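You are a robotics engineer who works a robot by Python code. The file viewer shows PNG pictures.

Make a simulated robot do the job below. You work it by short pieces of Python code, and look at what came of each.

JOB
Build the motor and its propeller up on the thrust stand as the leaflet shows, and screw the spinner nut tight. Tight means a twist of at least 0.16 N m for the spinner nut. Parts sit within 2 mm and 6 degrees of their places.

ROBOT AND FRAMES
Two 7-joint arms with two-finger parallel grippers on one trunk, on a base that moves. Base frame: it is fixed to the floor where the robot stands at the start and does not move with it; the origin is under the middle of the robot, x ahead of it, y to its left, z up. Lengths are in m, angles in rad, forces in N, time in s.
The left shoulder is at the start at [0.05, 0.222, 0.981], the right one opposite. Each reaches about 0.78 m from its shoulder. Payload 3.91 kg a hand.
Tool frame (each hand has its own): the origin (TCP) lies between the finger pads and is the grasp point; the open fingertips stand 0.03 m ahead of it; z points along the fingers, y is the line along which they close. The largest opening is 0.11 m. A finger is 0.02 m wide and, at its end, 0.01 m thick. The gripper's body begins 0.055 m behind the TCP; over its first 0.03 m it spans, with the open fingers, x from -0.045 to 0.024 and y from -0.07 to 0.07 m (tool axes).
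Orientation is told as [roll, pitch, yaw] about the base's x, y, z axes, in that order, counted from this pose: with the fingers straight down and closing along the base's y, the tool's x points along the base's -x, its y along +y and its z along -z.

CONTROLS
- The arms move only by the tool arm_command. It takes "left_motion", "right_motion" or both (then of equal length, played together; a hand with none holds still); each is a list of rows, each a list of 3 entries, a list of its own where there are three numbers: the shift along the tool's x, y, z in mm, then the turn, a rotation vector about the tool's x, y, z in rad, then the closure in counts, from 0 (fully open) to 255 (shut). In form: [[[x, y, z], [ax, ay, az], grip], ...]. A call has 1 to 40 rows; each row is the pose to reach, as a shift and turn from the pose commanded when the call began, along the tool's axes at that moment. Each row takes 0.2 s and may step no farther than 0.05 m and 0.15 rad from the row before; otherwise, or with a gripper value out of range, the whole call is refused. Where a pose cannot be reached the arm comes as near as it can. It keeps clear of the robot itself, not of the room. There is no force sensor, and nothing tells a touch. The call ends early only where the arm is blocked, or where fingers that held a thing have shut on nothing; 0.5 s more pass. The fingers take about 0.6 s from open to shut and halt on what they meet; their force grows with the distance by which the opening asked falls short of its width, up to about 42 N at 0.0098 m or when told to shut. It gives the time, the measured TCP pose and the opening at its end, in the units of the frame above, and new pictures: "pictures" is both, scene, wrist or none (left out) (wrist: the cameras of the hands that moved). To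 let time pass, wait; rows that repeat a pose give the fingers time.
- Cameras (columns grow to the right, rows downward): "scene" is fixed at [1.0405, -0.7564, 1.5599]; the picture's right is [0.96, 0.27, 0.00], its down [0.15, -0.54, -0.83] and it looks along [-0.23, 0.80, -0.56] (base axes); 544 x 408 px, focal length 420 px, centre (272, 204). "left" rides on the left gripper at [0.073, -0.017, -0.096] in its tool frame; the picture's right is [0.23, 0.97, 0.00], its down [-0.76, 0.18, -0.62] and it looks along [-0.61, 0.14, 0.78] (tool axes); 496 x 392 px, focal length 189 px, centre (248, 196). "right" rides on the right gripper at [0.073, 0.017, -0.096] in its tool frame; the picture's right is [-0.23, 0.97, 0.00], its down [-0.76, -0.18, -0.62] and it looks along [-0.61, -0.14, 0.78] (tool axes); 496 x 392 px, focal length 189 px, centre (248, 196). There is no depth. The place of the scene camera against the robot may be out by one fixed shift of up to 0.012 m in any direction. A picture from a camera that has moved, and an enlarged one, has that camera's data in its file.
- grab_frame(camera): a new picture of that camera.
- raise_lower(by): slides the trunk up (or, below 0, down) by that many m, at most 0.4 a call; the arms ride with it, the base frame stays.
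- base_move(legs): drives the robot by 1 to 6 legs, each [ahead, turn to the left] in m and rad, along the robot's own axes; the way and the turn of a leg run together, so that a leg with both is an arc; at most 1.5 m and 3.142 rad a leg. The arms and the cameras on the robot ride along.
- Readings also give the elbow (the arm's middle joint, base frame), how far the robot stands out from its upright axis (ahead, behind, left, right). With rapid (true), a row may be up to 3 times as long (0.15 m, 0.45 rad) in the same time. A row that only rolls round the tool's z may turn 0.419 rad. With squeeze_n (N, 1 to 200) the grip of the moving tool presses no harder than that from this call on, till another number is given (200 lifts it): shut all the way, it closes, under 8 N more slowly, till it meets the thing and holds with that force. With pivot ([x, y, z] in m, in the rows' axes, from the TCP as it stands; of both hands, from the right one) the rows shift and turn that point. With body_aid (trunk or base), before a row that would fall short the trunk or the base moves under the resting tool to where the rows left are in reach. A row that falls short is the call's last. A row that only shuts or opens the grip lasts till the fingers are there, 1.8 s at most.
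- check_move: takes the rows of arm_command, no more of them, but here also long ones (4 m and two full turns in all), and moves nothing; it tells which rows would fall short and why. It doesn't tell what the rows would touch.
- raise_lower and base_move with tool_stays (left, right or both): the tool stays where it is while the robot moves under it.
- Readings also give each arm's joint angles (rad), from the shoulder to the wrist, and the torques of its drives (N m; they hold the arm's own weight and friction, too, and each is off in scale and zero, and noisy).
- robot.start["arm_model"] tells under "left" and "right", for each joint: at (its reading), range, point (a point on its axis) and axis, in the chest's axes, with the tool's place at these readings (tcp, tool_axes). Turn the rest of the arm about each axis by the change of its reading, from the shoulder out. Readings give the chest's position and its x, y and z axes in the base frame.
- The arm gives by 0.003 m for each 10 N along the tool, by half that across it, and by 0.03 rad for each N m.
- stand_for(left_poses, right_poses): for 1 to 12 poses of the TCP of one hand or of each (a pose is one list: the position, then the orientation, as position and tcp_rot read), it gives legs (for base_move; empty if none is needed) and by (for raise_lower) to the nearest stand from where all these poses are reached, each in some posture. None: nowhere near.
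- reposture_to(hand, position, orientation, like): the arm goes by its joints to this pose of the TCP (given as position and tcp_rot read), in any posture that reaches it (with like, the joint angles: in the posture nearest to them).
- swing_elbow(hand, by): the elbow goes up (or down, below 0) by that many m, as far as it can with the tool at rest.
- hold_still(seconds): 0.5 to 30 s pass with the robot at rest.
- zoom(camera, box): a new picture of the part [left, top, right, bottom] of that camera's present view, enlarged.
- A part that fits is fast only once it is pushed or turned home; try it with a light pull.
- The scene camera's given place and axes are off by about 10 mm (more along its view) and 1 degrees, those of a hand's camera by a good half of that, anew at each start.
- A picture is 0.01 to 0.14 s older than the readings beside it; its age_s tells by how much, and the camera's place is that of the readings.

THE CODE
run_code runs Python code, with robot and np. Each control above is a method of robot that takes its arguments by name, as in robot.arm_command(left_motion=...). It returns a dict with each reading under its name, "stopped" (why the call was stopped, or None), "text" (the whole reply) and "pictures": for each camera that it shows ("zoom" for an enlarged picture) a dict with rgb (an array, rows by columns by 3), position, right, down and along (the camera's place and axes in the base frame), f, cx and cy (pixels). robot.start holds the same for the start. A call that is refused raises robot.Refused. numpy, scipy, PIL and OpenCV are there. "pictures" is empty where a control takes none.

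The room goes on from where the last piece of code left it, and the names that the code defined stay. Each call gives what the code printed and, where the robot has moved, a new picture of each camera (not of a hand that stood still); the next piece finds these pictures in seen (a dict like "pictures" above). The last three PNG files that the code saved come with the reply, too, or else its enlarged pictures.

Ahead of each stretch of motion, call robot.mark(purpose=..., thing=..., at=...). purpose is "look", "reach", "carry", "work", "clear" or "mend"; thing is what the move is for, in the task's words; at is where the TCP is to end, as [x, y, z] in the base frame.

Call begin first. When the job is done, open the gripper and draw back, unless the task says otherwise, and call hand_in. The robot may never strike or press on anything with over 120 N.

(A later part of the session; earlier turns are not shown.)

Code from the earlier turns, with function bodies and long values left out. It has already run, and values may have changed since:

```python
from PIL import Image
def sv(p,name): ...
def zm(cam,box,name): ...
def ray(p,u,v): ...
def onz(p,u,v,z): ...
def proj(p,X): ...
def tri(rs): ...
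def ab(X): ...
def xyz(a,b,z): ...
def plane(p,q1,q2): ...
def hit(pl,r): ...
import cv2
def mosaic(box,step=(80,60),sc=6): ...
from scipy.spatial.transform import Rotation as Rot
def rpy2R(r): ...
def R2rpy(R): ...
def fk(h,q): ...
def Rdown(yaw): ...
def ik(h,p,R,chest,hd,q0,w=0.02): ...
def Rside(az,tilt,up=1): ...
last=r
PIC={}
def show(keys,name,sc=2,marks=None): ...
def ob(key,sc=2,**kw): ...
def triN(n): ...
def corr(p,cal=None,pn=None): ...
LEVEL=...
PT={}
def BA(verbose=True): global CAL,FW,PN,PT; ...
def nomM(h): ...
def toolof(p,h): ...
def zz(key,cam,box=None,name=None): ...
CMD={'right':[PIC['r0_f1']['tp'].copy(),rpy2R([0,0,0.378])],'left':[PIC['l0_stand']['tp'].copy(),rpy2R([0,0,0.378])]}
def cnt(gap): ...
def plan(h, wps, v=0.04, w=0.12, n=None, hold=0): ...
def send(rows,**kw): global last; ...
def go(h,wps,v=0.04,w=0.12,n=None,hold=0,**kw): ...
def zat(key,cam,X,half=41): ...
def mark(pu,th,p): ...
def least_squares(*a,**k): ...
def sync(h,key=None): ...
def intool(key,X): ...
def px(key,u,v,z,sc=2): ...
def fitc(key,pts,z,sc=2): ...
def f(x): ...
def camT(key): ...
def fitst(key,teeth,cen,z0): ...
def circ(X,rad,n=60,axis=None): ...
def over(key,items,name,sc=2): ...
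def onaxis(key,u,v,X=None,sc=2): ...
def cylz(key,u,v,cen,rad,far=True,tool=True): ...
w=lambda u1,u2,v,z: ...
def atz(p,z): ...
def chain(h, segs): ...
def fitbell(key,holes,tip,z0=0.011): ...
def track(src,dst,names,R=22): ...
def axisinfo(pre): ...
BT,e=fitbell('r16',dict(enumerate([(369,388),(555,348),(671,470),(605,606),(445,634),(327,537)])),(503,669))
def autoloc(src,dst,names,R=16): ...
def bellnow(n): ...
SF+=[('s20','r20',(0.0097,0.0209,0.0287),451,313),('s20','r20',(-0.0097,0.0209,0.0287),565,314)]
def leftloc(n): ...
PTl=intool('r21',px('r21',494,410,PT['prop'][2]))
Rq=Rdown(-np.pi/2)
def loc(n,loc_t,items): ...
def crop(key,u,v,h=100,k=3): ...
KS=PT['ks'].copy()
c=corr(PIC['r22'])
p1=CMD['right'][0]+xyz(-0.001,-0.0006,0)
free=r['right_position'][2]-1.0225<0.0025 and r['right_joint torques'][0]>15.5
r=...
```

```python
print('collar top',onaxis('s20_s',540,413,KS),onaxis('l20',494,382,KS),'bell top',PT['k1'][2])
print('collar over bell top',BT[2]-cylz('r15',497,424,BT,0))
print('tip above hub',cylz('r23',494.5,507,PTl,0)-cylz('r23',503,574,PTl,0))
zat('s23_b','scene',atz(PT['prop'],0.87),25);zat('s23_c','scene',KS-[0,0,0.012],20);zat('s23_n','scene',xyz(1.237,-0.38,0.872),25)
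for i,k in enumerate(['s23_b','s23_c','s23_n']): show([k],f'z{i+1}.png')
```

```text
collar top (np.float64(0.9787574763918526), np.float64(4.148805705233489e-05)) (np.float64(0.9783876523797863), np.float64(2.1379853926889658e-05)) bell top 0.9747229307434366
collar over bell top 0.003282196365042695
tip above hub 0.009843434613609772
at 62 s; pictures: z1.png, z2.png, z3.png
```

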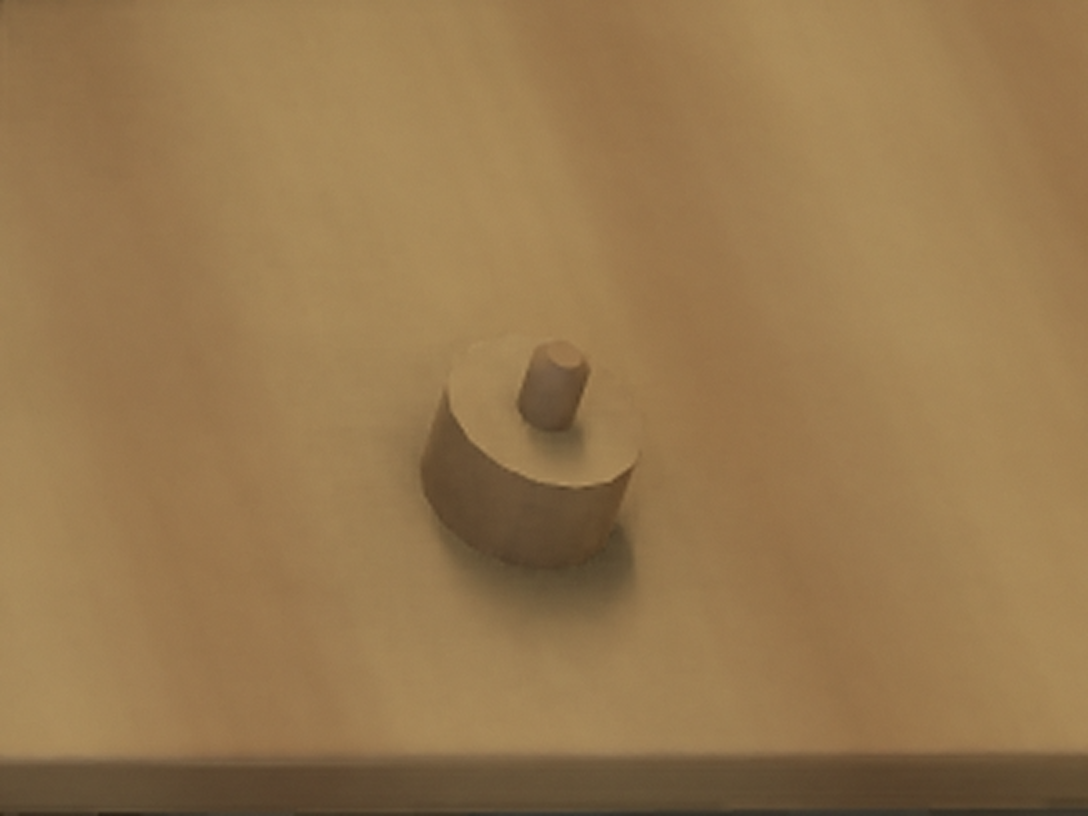

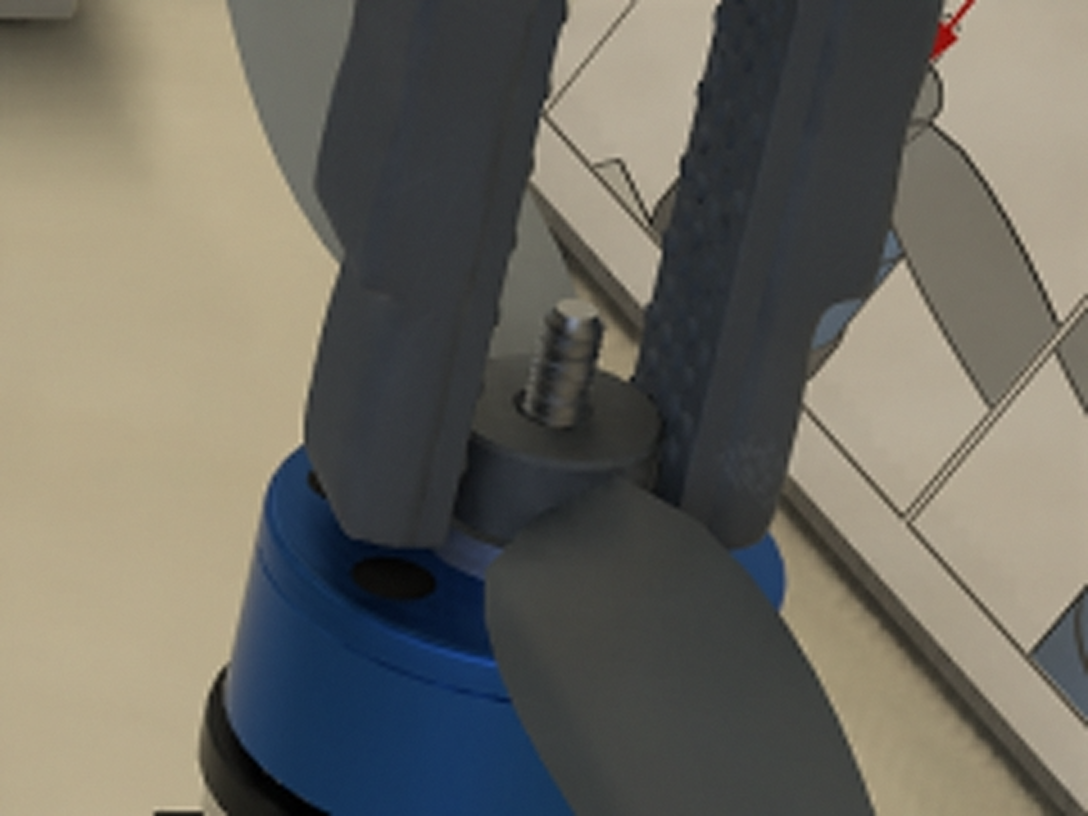

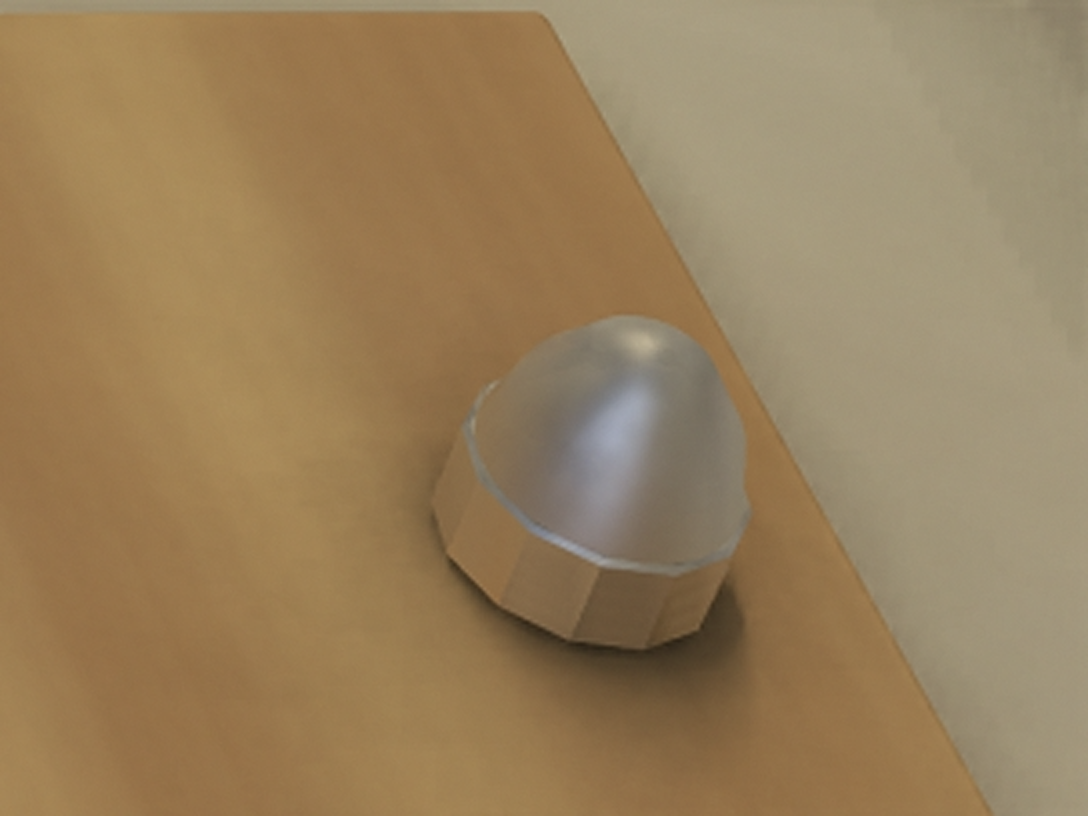

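```python
print('hub top',onaxis('s23_c',554,408,KS),'tip',onaxis('s23_c',576,308,KS),'peg shoulder',onaxis('s23_b',545,411,PT['prop']))
zb_=PT['b_fl'][2]+0.0006
V=np.array([ab(px('s23_n',u,v,zb_)) for u,v in [(432,503),(447,555),(500,605),(572,640),(645,649),(698,629)]]+[ab(px('r14_n',u,v,zb_)) for u,v in [(299,236),(388,186),(481,175),(554,205)]])
A=np.c_[2*V[:,:2],np.ones(len(V))];s=np.linalg.lstsq(A,(V[:,:2]**2).sum(1),rcond=None)[0];NC=xyz(s[0],s[1],zb_-0.0006);d=V[:,:2]-s[:2];print(s[:2],np.linalg.norm(d,axis=1),np.degrees(np.arctan2(d[:,1],d[:,0])).round(1))
print('flat top',onaxis('s23_n',600,568,xyz(*V[3])),onaxis('r14_n',454,259,xyz(*V[7])),'apex',onaxis('s23_n',641,335,NC))
print('washer',fitc('r14_w',[(237,270),(350,152),(510,320),(400,437),(470,205),(280,380)],PT['washer'][2]-0.0005,1.5),ab(PT['washer']),cylz('r1_b',596,109,PT['washer'],0.0105,False,False))
```

```text
hub top (np.float64(0.9893114032604989), np.float64(0.00026456177106609234)) tip (np.float64(1.000708189864755), np.float64(0.00031622097058533186)) peg shoulder (np.float64(0.86967495740771), np.float64(0.0002751857288896812))
[ 1.241  -0.3854] [0.0134 0.0134 0.013  0.013  0.0132 0.0132 0.013  0.0131 0.013  0.0133] [ 156.5 -174.2 -143.8 -112.8  -82.2  -52.2  157.9  126.8   95.9   63.7]
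flat top (np.float64(0.8688900740282314), np.float64(0.00023371083479431905)) (np.float64(0.8692621695521204), np.float64(0.00018219513443234052)) apex (np.float64(0.8877268565500147), np.float64(0.0018656550131346914))
washer (array([ 1.1361, -0.0531,  0.8719]), np.float64(0.010769166319441905), np.float64(0.00023652706832974664)) [ 1.0791 -0.3591  0.8724] 0.8685314141026395
at 62 s; pictures: none, as the robot has not moved
```

```python
mark('clear','propeller',atz(p1,1.045))
r=send({'right':chain('right',[([(atz(p1,1.007),None,None)],dict(n=1)),cnt(0.036)])})
wp=PT['washer']
mark('reach','washer',atz(wp,0.8966))
r=go('right',[(atz(p1,1.045),None,None),(xyz(1.125,-0.13,1.04),None,cnt(0.04)),(atz(wp,0.96)+xyz(0.002,0.012,0),None,None),(atz(wp,0.915),None,None)],hold=1)
zat('r24','right',wp,50);zat('s24','scene',wp+[0,0,0.01],40);zat('l24','left',KS,41);zat('s24_s','scene',KS,40)
for i,k in enumerate(['r24','l24','s24_s']): show([k],f'z{i+1}.png')
print(intool('r24',wp),proj(corr(PIC['r24']),wp)*2)
```

```text
right t 62.7 stopped None gap 0.0359 
 cmd [ 1.1547 -0.0275  1.007 ] [-0.      0.     -1.5708] 
 read-cmd [ 0.0022 -0.0006  0.0018] cam-cmd [ 0.0012 -0.0004  0.0019] rot [-0.0009  0.0027  0.0019] 
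 q [1.843, 0.204, -1.848, 1.035, -1.229, 1.525, -0.682] tq [16.49, -0.18, 4.74, -2.78, 0.01, -0.02, -0.08] chest [ 0.5988 -0.0114  1.1316]
right t 66.0 stopped None gap 0.039 
 cmd [ 1.0791 -0.3591  0.915 ] [-0.      0.     -1.5708] 
 read-cmd [0.0008 0.0003 0.004 ] cam-cmd [ 0.0018 -0.0006  0.0022] rot [0.0016 0.0012 0.0009] 
 q [1.855, 1.189, -2.012, 1.635, -1.475, 1.389, -1.054] tq [10.68, -1.96, 5.97, -0.44, 0.03, -0.01, -0.07] chest [ 0.5988 -0.0114  1.1313]
[ 0.0005 -0.0018  0.0448] [500.3682 388.3192]
at 66 s; pictures: scene, right, z1.png, z2.png, z3.png
```

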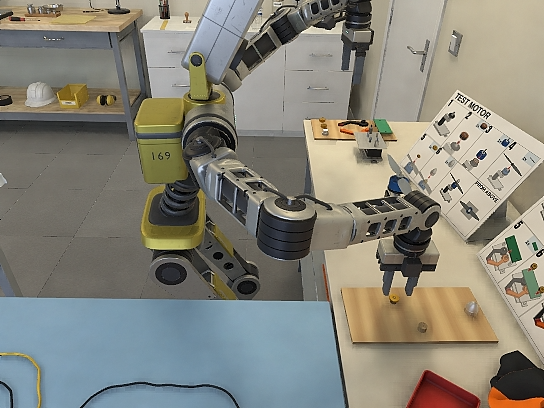

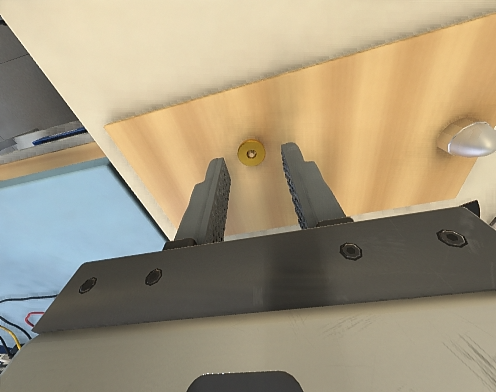

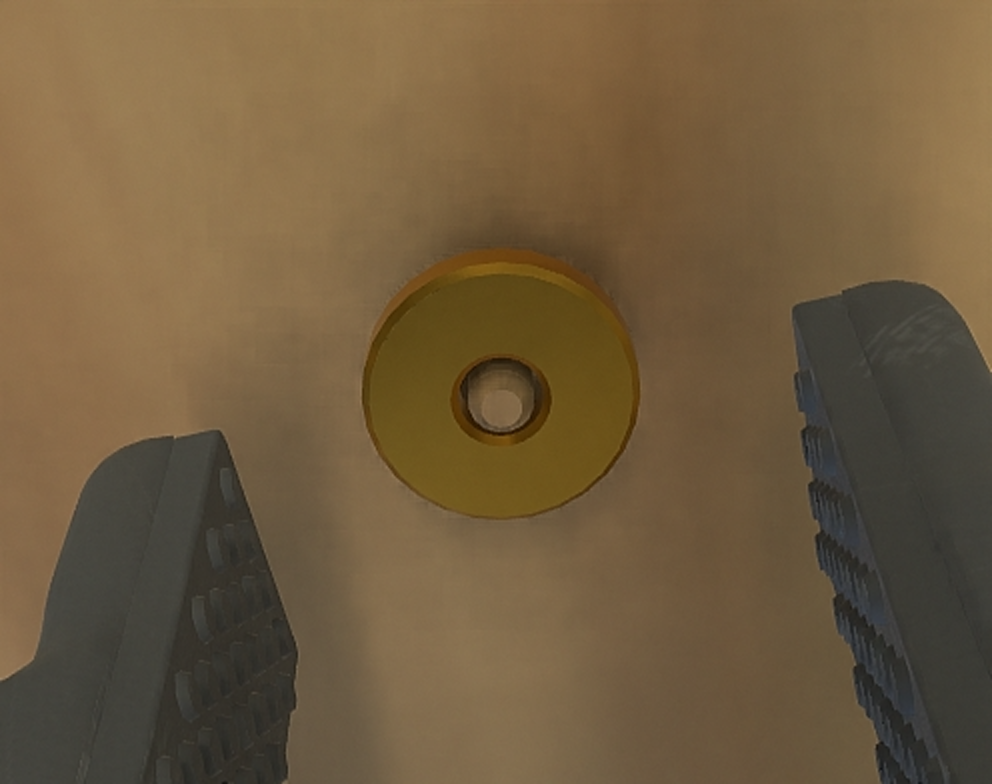

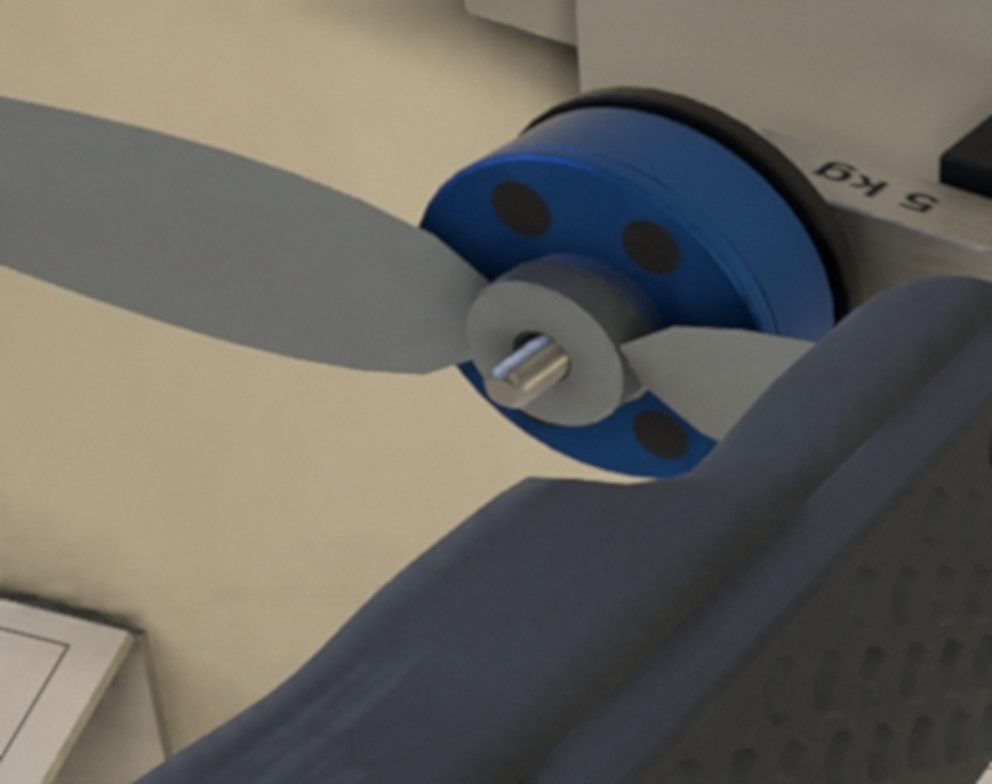

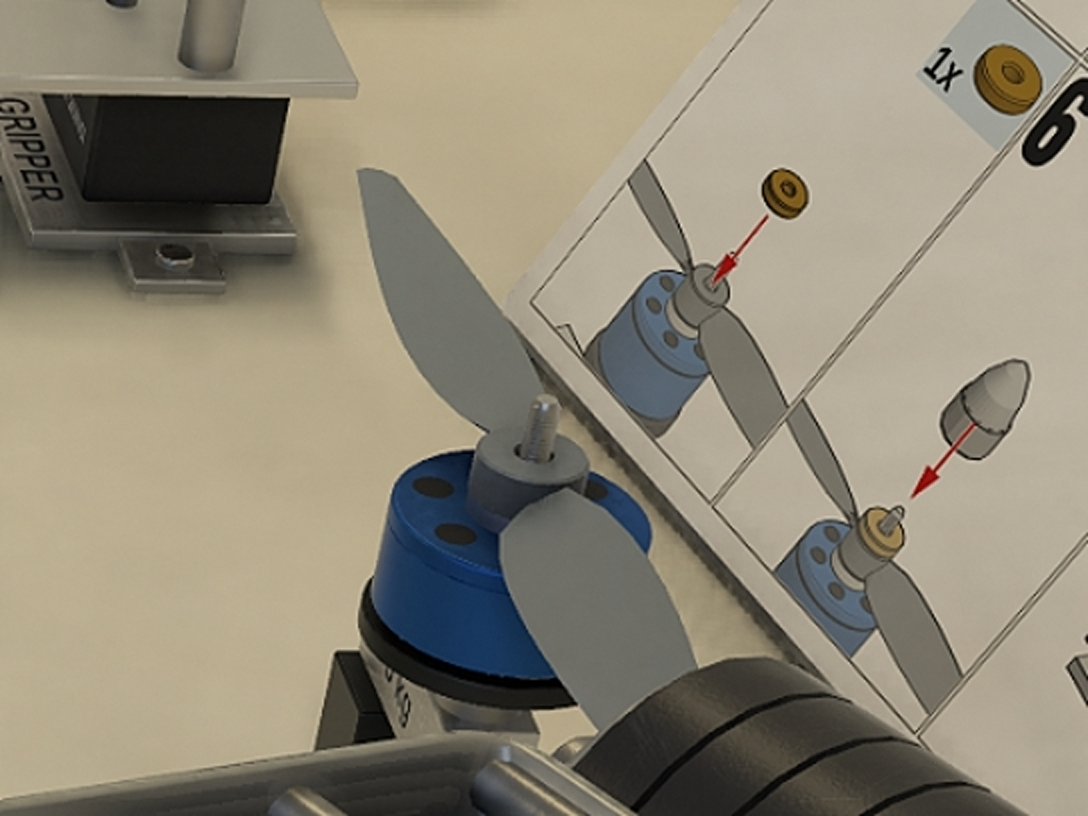

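```python
ob('r24',washer=(501,399));BA(False);wp=PT['washer'];c=corr(PIC['r24']);print(intool('r24',wp),ab(c['tp']-CMD['right'][0]))
tgt=CMD['right'][0]+(atz(wp,0.8968)-c['tp'])*np.array([0.85,0.85,1])
r=go('right',[(tgt,None,cnt(0.03))],n=4,hold=1)
zat('r25','right',wp,50);zat('s25','scene',wp+[0,0,0.01],40)
c=corr(PIC['r25']);print(intool('r25',wp),proj(c,wp)*2,[proj(corr(PIC['s25']),c['tp']+c['tR']@np.array([-0.0097,s*r['right_finger_gap']/2,0.0287]))*2 for s in (-1,1)])
for i,k in enumerate(['r25','s25']): show([k],f'z{i+1}.png')
```

```text
[-0.0002 -0.0019  0.0444] [ 0.0019 -0.      0.0019]
right t 67.1 stopped None gap 0.0319 
 cmd [ 1.0775 -0.3592  0.8949] [-0.      0.     -1.5708] 
 read-cmd [0.0007 0.0001 0.0007] cam-cmd [0.0008 0.0002 0.0017] rot [0.0006 0.0006 0.0037] 
 q [1.81, 1.19, -2.023, 1.641, -1.496, 1.337, -1.047] tq [10.64, -2.47, 5.99, -0.73, 0.0, -0.02, -0.06] chest [ 0.5987 -0.0114  1.1313]
[-0.0003  0.0008  0.0241] [494.6319 394.1265] [array([441.2243, 519.3352]), array([638.6446, 520.913 ])]
at 67 s; pictures: scene, right, z1.png, z2.png
```

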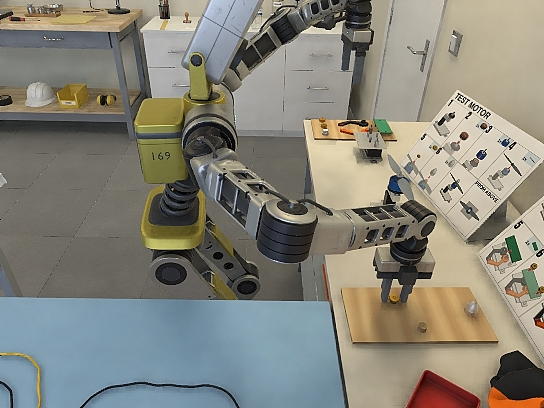

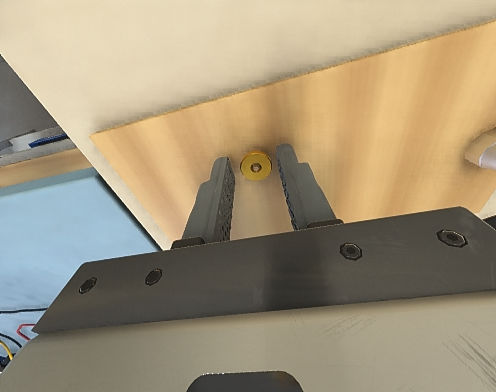

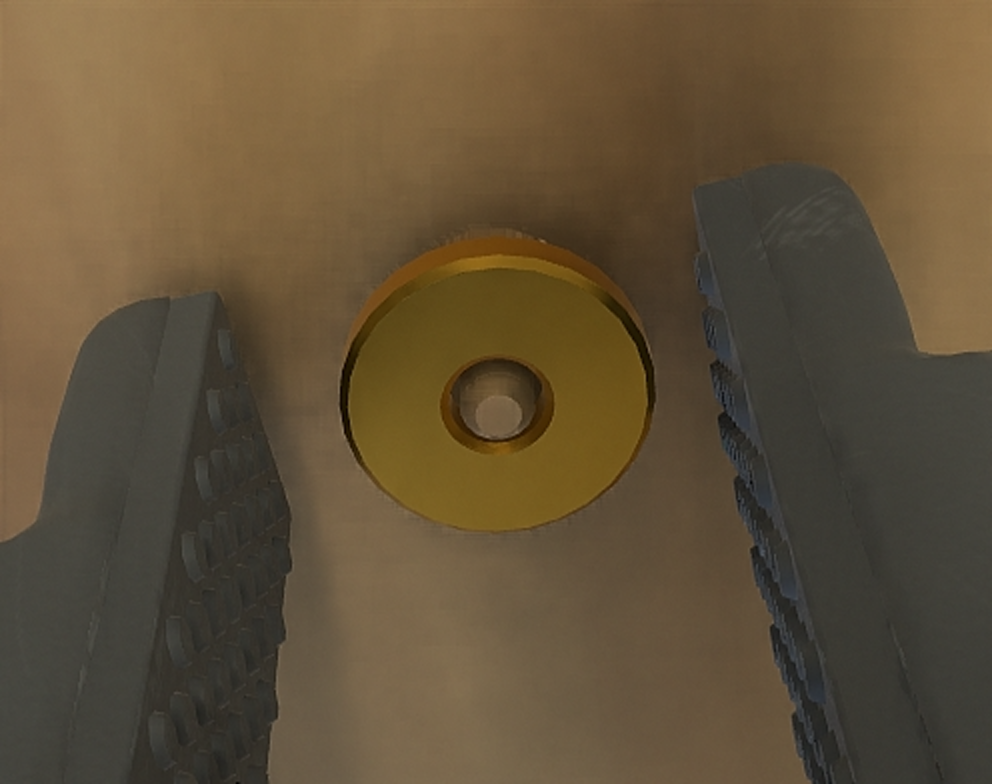

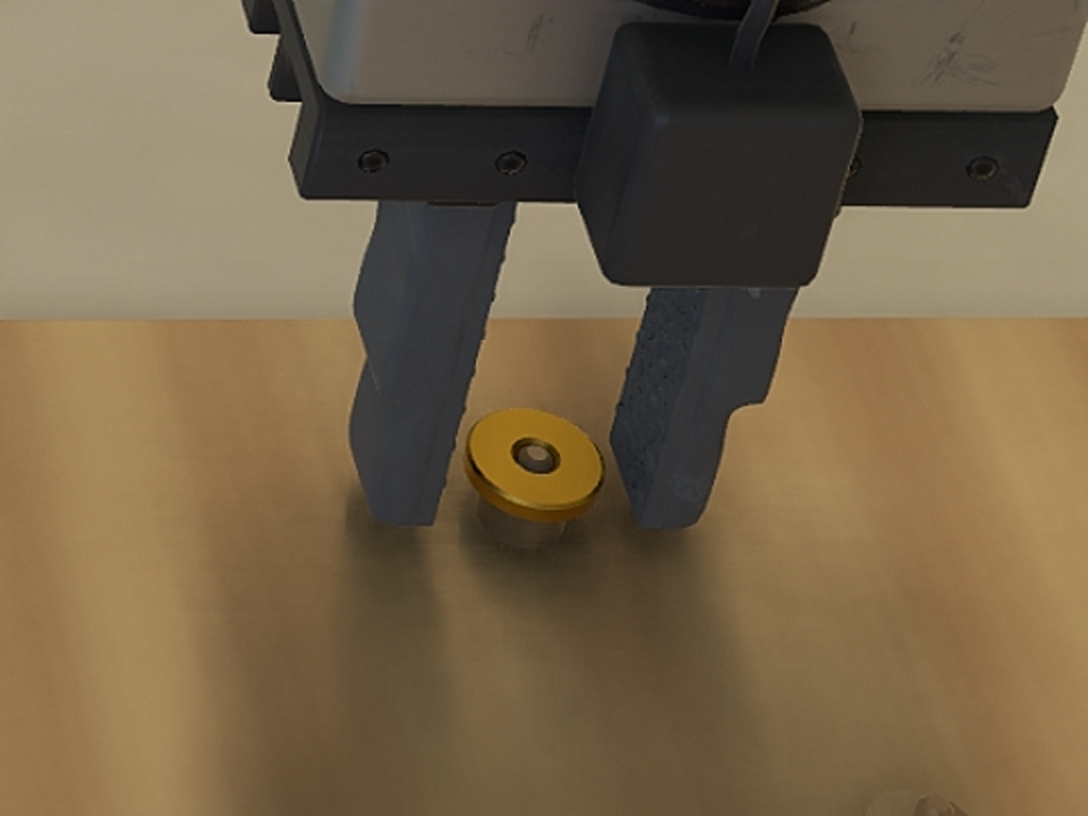

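```python
ob('r25',washer=(497,404));SF+=[('s25','r25',(-0.0097,-0.0162,0.0287),434,526),('s25','r25',(-0.0097,0.0162,0.0287),638,528)]
r=send({'right':chain('right',[([(CMD['right'][0]+xyz(0.0009,0,0.001),None,None)],dict(n=1)),255])})
zz('r26','right',[205,125,305,204]);zat('s26','scene',wp+[0,0,0.01],40)
for i,k in enumerate(['r26','s26']): show([k],f'z{i+1}.png')
```

```text
right t 67.8 stopped None gap 0.0205 
 cmd [ 1.0784 -0.3592  0.8959] [-0.      0.     -1.5708] 
 read-cmd [ 0.0004 -0.0002  0.0006] cam-cmd [ 0.0002  0.0012 -0.0006] rot [0.0022 0.002  0.0027] 
 q [1.808, 1.187, -2.023, 1.635, -1.494, 1.335, -1.049] tq [10.74, -2.1, 6.07, -0.45, 0.03, 0.02, -0.05] chest [ 0.5988 -0.0114  1.1313]
at 68 s; pictures: scene, right, z1.png, z2.png
```

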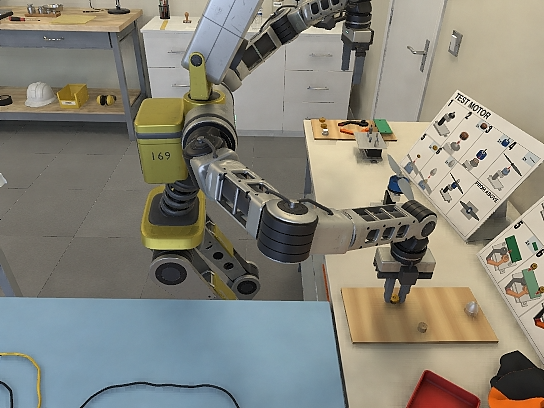

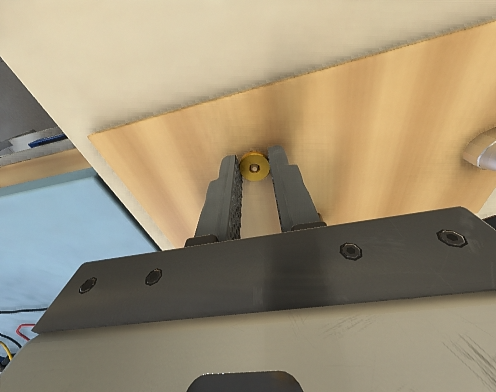

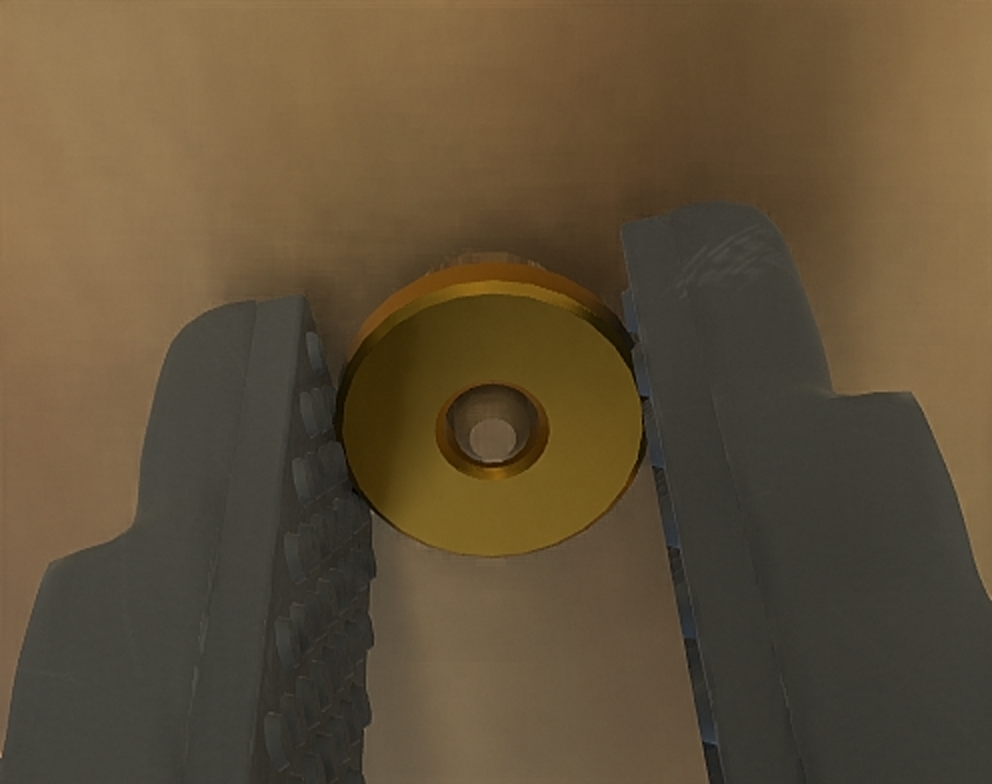

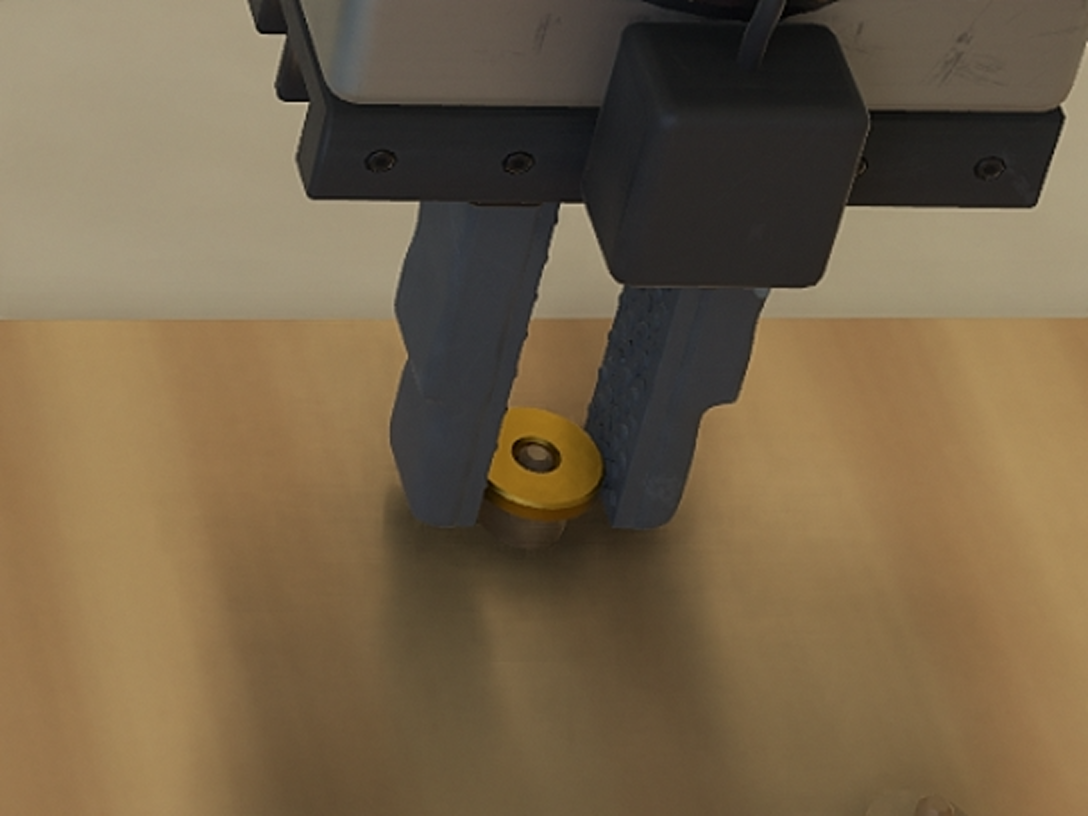

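```python
ob('r26',washer=(492.5,430));SF+=[('s26','r26',(-0.0097,-0.0107,0.0287),476,526),('s26','r26',(-0.0097,0.0107,0.0287),612,528)]
BA(False);KS=PT['ks'].copy();WT=intool('r26',px('r26',492.5,431,PT['washer'][2]));print(WT)
p0=CMD['right'][0];p1=KS-Rq@np.array([WT[0],WT[1],0])-xyz(0.001,0.0006,0)
mark('carry','washer',atz(KS,1.016))
r=go('right',[(atz(p0,0.912),None,None),(atz(p0,0.935)+xyz(0.001,0.004,0),None,None),(xyz(1.118,-0.19,1.05),None,None),(atz(p1,1.058)-xyz(0.004,0.025,0),None,None),(atz(p1,1.032),None,None)],v=0.028,hold=1)
loc(27,WT,[(0,0.0105)])
```

```text
[-0.0006 -0.0001  0.0224]
right t 72.1 stopped None gap 0.0205 
 cmd [ 1.1547 -0.0273  1.032 ] [-0.      0.     -1.5708] 
 read-cmd [0.0002 0.0022 0.0005] cam-cmd [0.0003 0.002  0.    ] rot [0.0009 0.0003 0.0032] 
 q [1.887, 0.194, -1.843, 1.016, -1.197, 1.562, -0.689] tq [16.95, -0.14, 4.87, -2.64, 0.01, 0.0, -0.1] chest [ 0.5987 -0.0114  1.1317]
part [ 1.155  -0.0258  1.0097] shaft [ 1.1556 -0.0272  1.0002]
at 72 s; pictures: scene, right, z1.png, z2.png, z3.png
```

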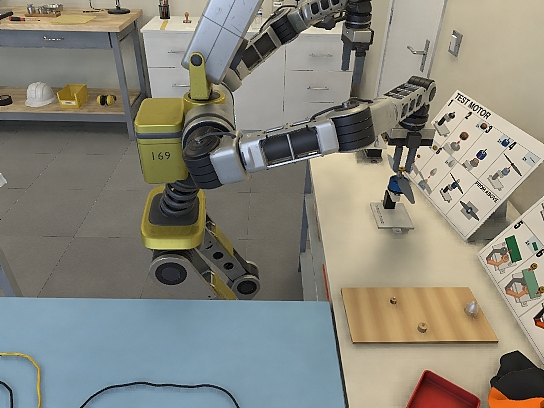

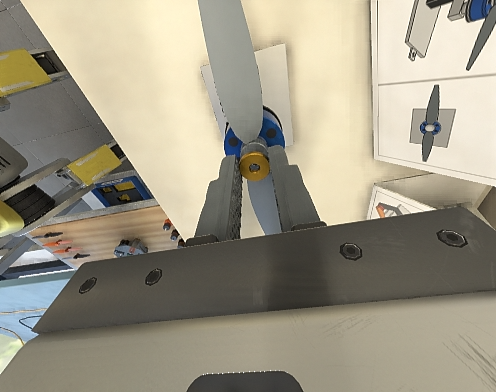

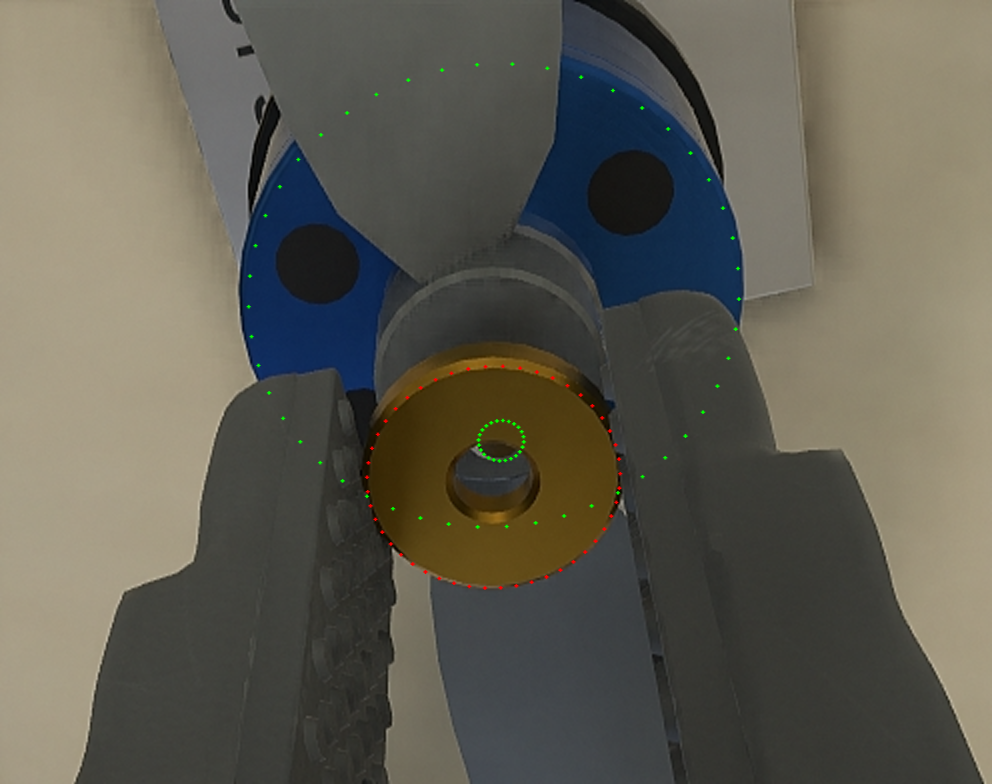

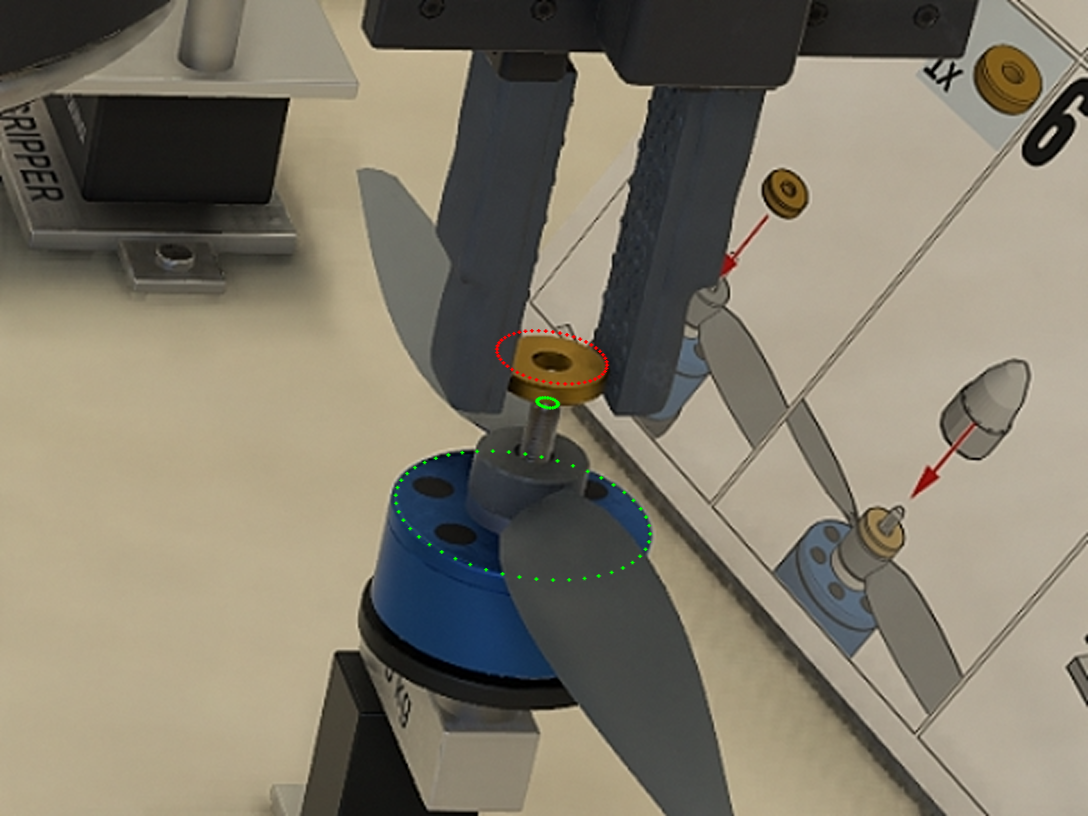

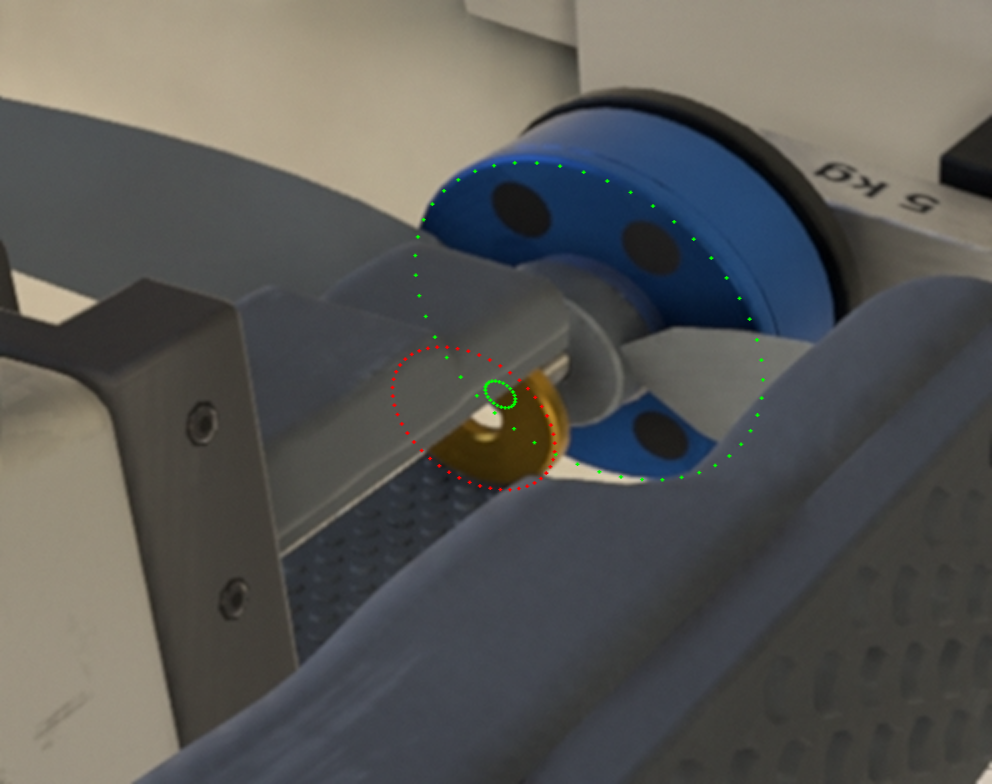

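```python
ob('r27',k4=(630,192),k2=(318,264),c_fr=(814,286),w27=(493,482));ob('s27',w27=(552,361),k2=(433,487),k1=(455,534));ob('l27',k1=(521,209),k2=(651,247),k4=(661,435),w27=(476,416))
BA(False);KS=PT['ks'].copy();c=corr(PIC['r27']);print(ab(PT['w27']),ab(c['tp']+c['tR']@WT),ab(KS),intool('r27',PT['w27']),ab((PT['k1']+PT['k4'])/2),ab(c['tp']-CMD['right'][0]))
```

```text
[ 1.1551 -0.0262  1.0091] [ 1.155  -0.0261  1.0095] [ 1.1556 -0.0272  1.0002] [-0.0006 -0.      0.0227] [ 1.1556 -0.0269  0.9749] [ 0.0004  0.0017 -0.0002]
at 72 s; pictures: none, as the robot has not moved
```

```python
p1=CMD['right'][0]+xyz(0.0004,-0.0009,0)
r=go('right',[(atz(p1,1.030),None,None),(atz(p1,1.022),None,None)],n=4)
free=r['right_position'][2]-1.022<0.0028 and r['right_joint torques'][0]>15.7
print(free)
if free: r=go('right',[(atz(p1,1.0155),None,None)],n=2,hold=1)
loc(28,WT,[(0,0.0105)])
```

```text
right t 73.4 stopped None gap 0.0205 
 cmd [ 1.1551 -0.0282  1.022 ] [-0.      0.     -1.5708] 
 read-cmd [0.0018 0.0007 0.0012] cam-cmd [0.0013 0.0013 0.0007] rot [0.0004 0.0031 0.003 ] 
 q [1.871, 0.199, -1.848, 1.023, -1.206, 1.546, -0.691] tq [16.77, 0.04, 4.78, -2.66, 0.01, 0.03, -0.07] chest [ 0.5987 -0.0114  1.1317]
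True
right t 74.1 stopped None gap 0.0205 
 cmd [ 1.1551 -0.0282  1.0155] [-0.      0.     -1.5708] 
 read-cmd [0.0013 0.0016 0.0038] cam-cmd [0.0008 0.0012 0.0023] rot [0.0026 0.0028 0.0011] 
 q [1.864, 0.202, -1.85, 1.031, -1.21, 1.536, -0.686] tq [15.19, -0.27, 4.06, -2.64, -0.1, -0.03, -0.1] chest [ 0.5983 -0.0114  1.1318]
part [ 1.1557 -0.0275  0.9954] shaft [ 1.1556 -0.0272  1.0002]
at 74 s; pictures: scene, right, z1.png, z2.png, z3.png
```

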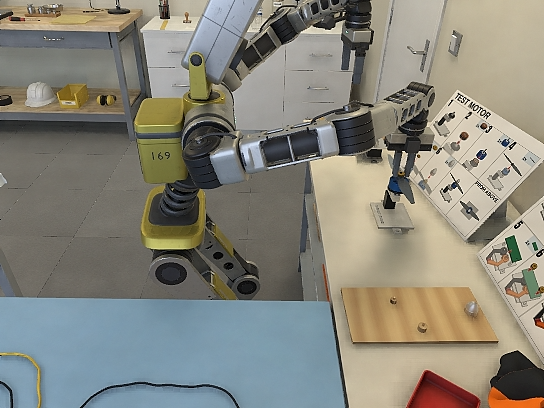

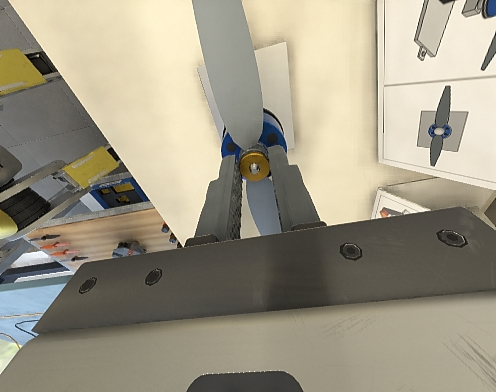

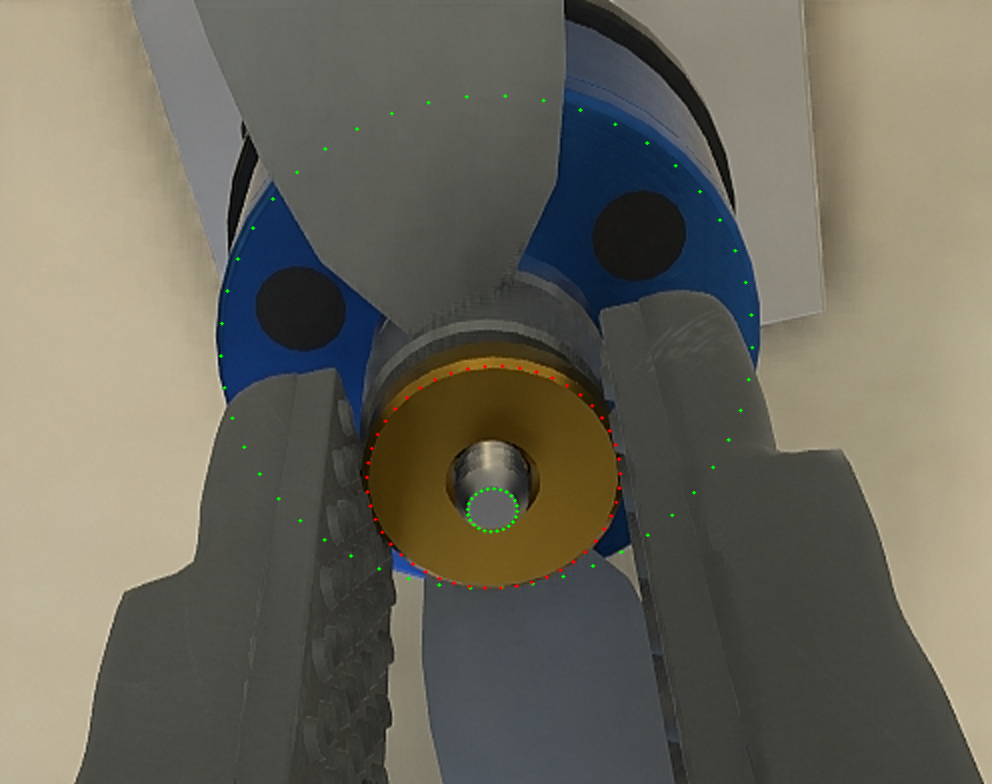

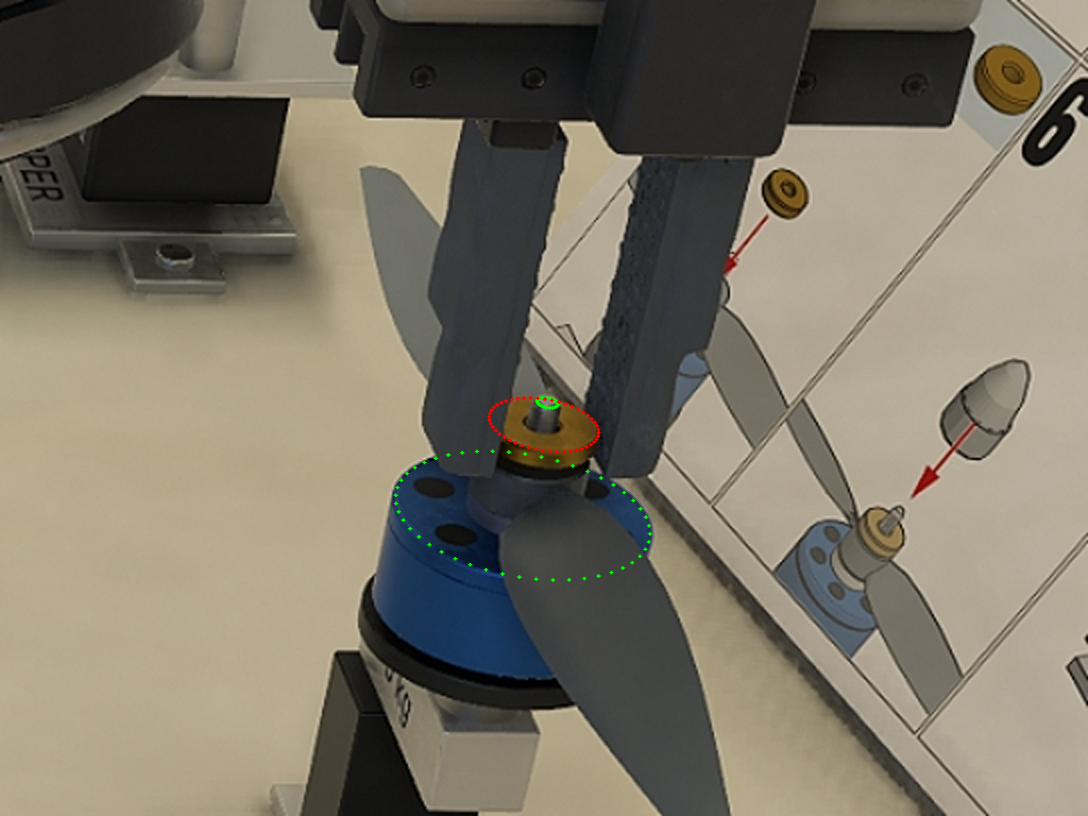

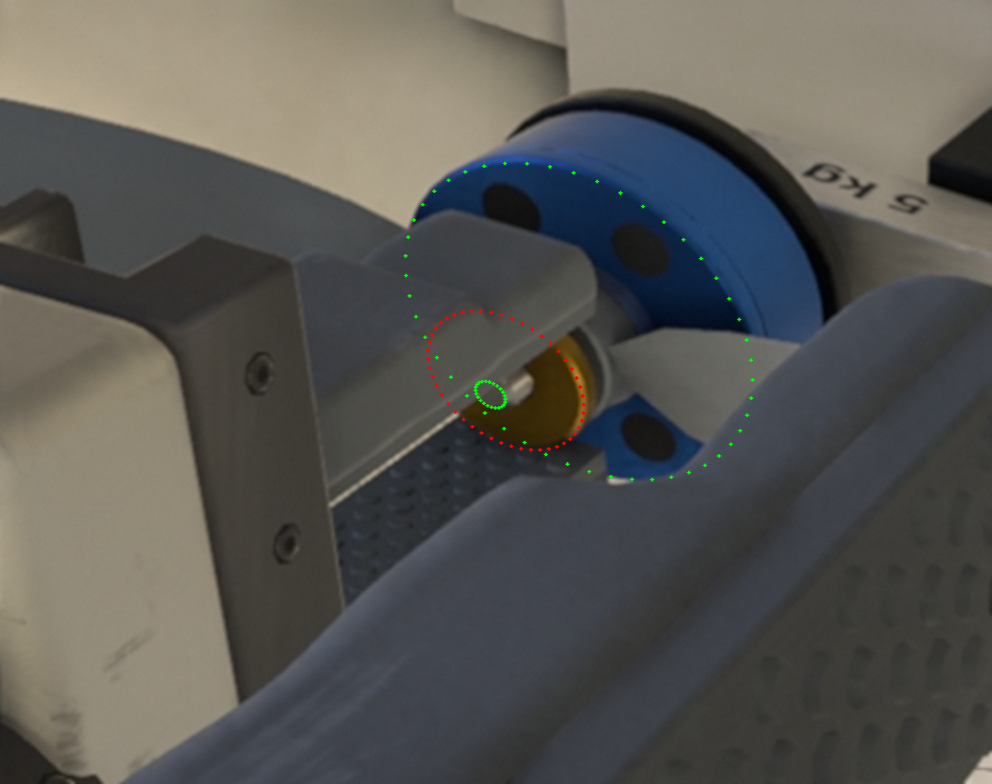

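```python
mark('clear','washer',atz(p1,1.05))
r=send({'right':chain('right',[([(atz(p1,1.0175),None,None)],dict(n=1)),cnt(0.036)])})
RL=Rside(-0.25,0.15,-1);dL=RL[:,2];GL=atz(KS,0.9628)-0.018*dL
Rn=Rdown(np.radians(-38.3))
rl=plan('left',[(GL-0.09*dL+xyz(0,0.012,0.02),RL,cnt(0.076)),(GL-0.06*dL,RL,cnt(0.072))],w=0.125,n=17,hold=1)
rr=plan('right',[(atz(p1,1.052),None,None),(xyz(1.19,-0.19,1.045),Rdown(-1.1),cnt(0.042)),(atz(NC,0.965)+xyz(-0.003,0.012,0),Rn,cnt(0.044)),(atz(NC,0.92),Rn,None)],n=len(rl)-1,hold=1)
print(len(rl),len(rr));k=robot.check_move(left_motion=rl,right_motion=rr);print(k['text'],k.keys())
q=np.array(last['left_joint angles']);ch=np.array(last['chest position'])
for rw in rl[::2]:
    p=CMD['left'][0]+CMD['left'][1]@np.array(rw[0])/1000;R=CMD['left'][1]@Rot.from_rotvec(rw[1]).as_matrix();q,e,er,P=ik('left',p,R,ch,0.377,q);print(ab(p).round(3),q.round(2),'elb',ab(P[3]).round(2),'wr',ab(P[5]).round(2),'cam',ab(p+R@[0.073,-0.017,-0.096]).round(3))
zat('s29','scene',CMD['left'][0]+xyz(-0.02,0,0.07),50);zz('r29','right',[195,110,315,205])
for i,k in enumerate(['s29','r29']): show([k],f'z{i+1}.png')
```

```text
right t 74.8 stopped None gap 0.0358 
 cmd [ 1.1551 -0.0282  1.0175] [-0.      0.     -1.5708] 
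 read-cmd [0.0013 0.0017 0.0016] cam-cmd [0.0008 0.0013 0.0001] rot [0.0027 0.0036 0.0011] 
 q [1.866, 0.202, -1.85, 1.033, -1.21, 1.536, -0.684] tq [16.8, 0.64, 4.82, -2.24, 0.03, 0.01, -0.07] chest [ 0.5987 -0.0114  1.1316]
23 23
right hand would fall short: row 21, 22, 23 (row 21: the arm is stretched; short by 0.019 m and 0.0 rad; no clear posture reaches the last pose from here; it does with the base 0.1 m ahead and 0.0 to the left; it does with the tool turned by [0.105, -0.244, 0.0] rad about the base axes; with body_aid the robot looks for a place from which the rows are in reach) dict_keys(['stopped', 'text', 'right hand would fall short', 'pictures'])
[1.024 0.166 1.22 ] [ 2.14  0.48 -1.48  1.35  2.   -1.98  0.98] elb [0.84 0.36 1.28] wr [1.02 0.17 1.41] cam [0.95  0.142 1.313]
[1.024 0.155 1.202] [ 2.13  0.58 -1.45  1.63  1.85 -1.77  1.04] elb [0.83 0.38 1.27] wr [0.97 0.16 1.38] cam [0.928 0.137 1.275]
[1.025 0.141 1.18 ] [ 2.09  0.67 -1.45  1.89  1.64 -1.58  1.14] elb [0.82 0.41 1.26] wr [0.93 0.15 1.34] cam [0.913 0.13  1.227]
[1.026 0.126 1.157] [ 2.03  0.73 -1.47  2.11  1.38 -1.43  1.27] elb [0.82 0.42 1.24] wr [0.9  0.15 1.29] cam [0.906 0.121 1.178]
[1.028 0.11  1.134] [ 1.96  0.73 -1.52  2.27  1.06 -1.36  1.42] elb [0.82 0.42 1.22] wr [0.88 0.14 1.24] cam [0.907 0.109 1.131]
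[1.031 0.092 1.109] [ 1.85  0.7  -1.59  2.36  0.72 -1.35  1.55] elb [0.84 0.41 1.2 ] wr [0.86 0.13 1.19] cam [0.911 0.096 1.086]
[1.035 0.074 1.083] [ 1.75  0.64 -1.68  2.38  0.41 -1.38  1.65] elb [0.86 0.4  1.17] wr [0.86 0.11 1.14] cam [0.919 0.08  1.046]
[1.039 0.055 1.057] [ 1.65  0.56 -1.77  2.35  0.15 -1.42  1.71] elb [0.87 0.38 1.15] wr [0.86 0.1  1.1 ] cam [0.928 0.063 1.009]
[1.044 0.035 1.031] [ 1.57  0.48 -1.84  2.28 -0.03 -1.44  1.76] elb [0.89 0.36 1.13] wr [0.86 0.08 1.06] cam [0.936 0.044 0.975]
[1.051 0.015 1.003] [ 1.5   0.39 -1.89  2.19 -0.13 -1.45  1.8 ] elb [0.9  0.34 1.11] wr [0.87 0.06 1.03] cam [0.944 0.024 0.946]
[ 1.076 -0.005  0.978] [ 1.45  0.31 -1.91  2.03 -0.17 -1.39  1.83] elb [0.9  0.32 1.09] wr [0.89 0.04 1.01] cam [0.969 0.005 0.92 ]
[ 1.081 -0.008  0.974] [ 1.45  0.3  -1.91  2.   -0.17 -1.37  1.83] elb [0.9  0.31 1.09] wr [0.9  0.04 1.  ] cam [0.974 0.002 0.917]
at 75 s; pictures: scene, right, z1.png, z2.png
```

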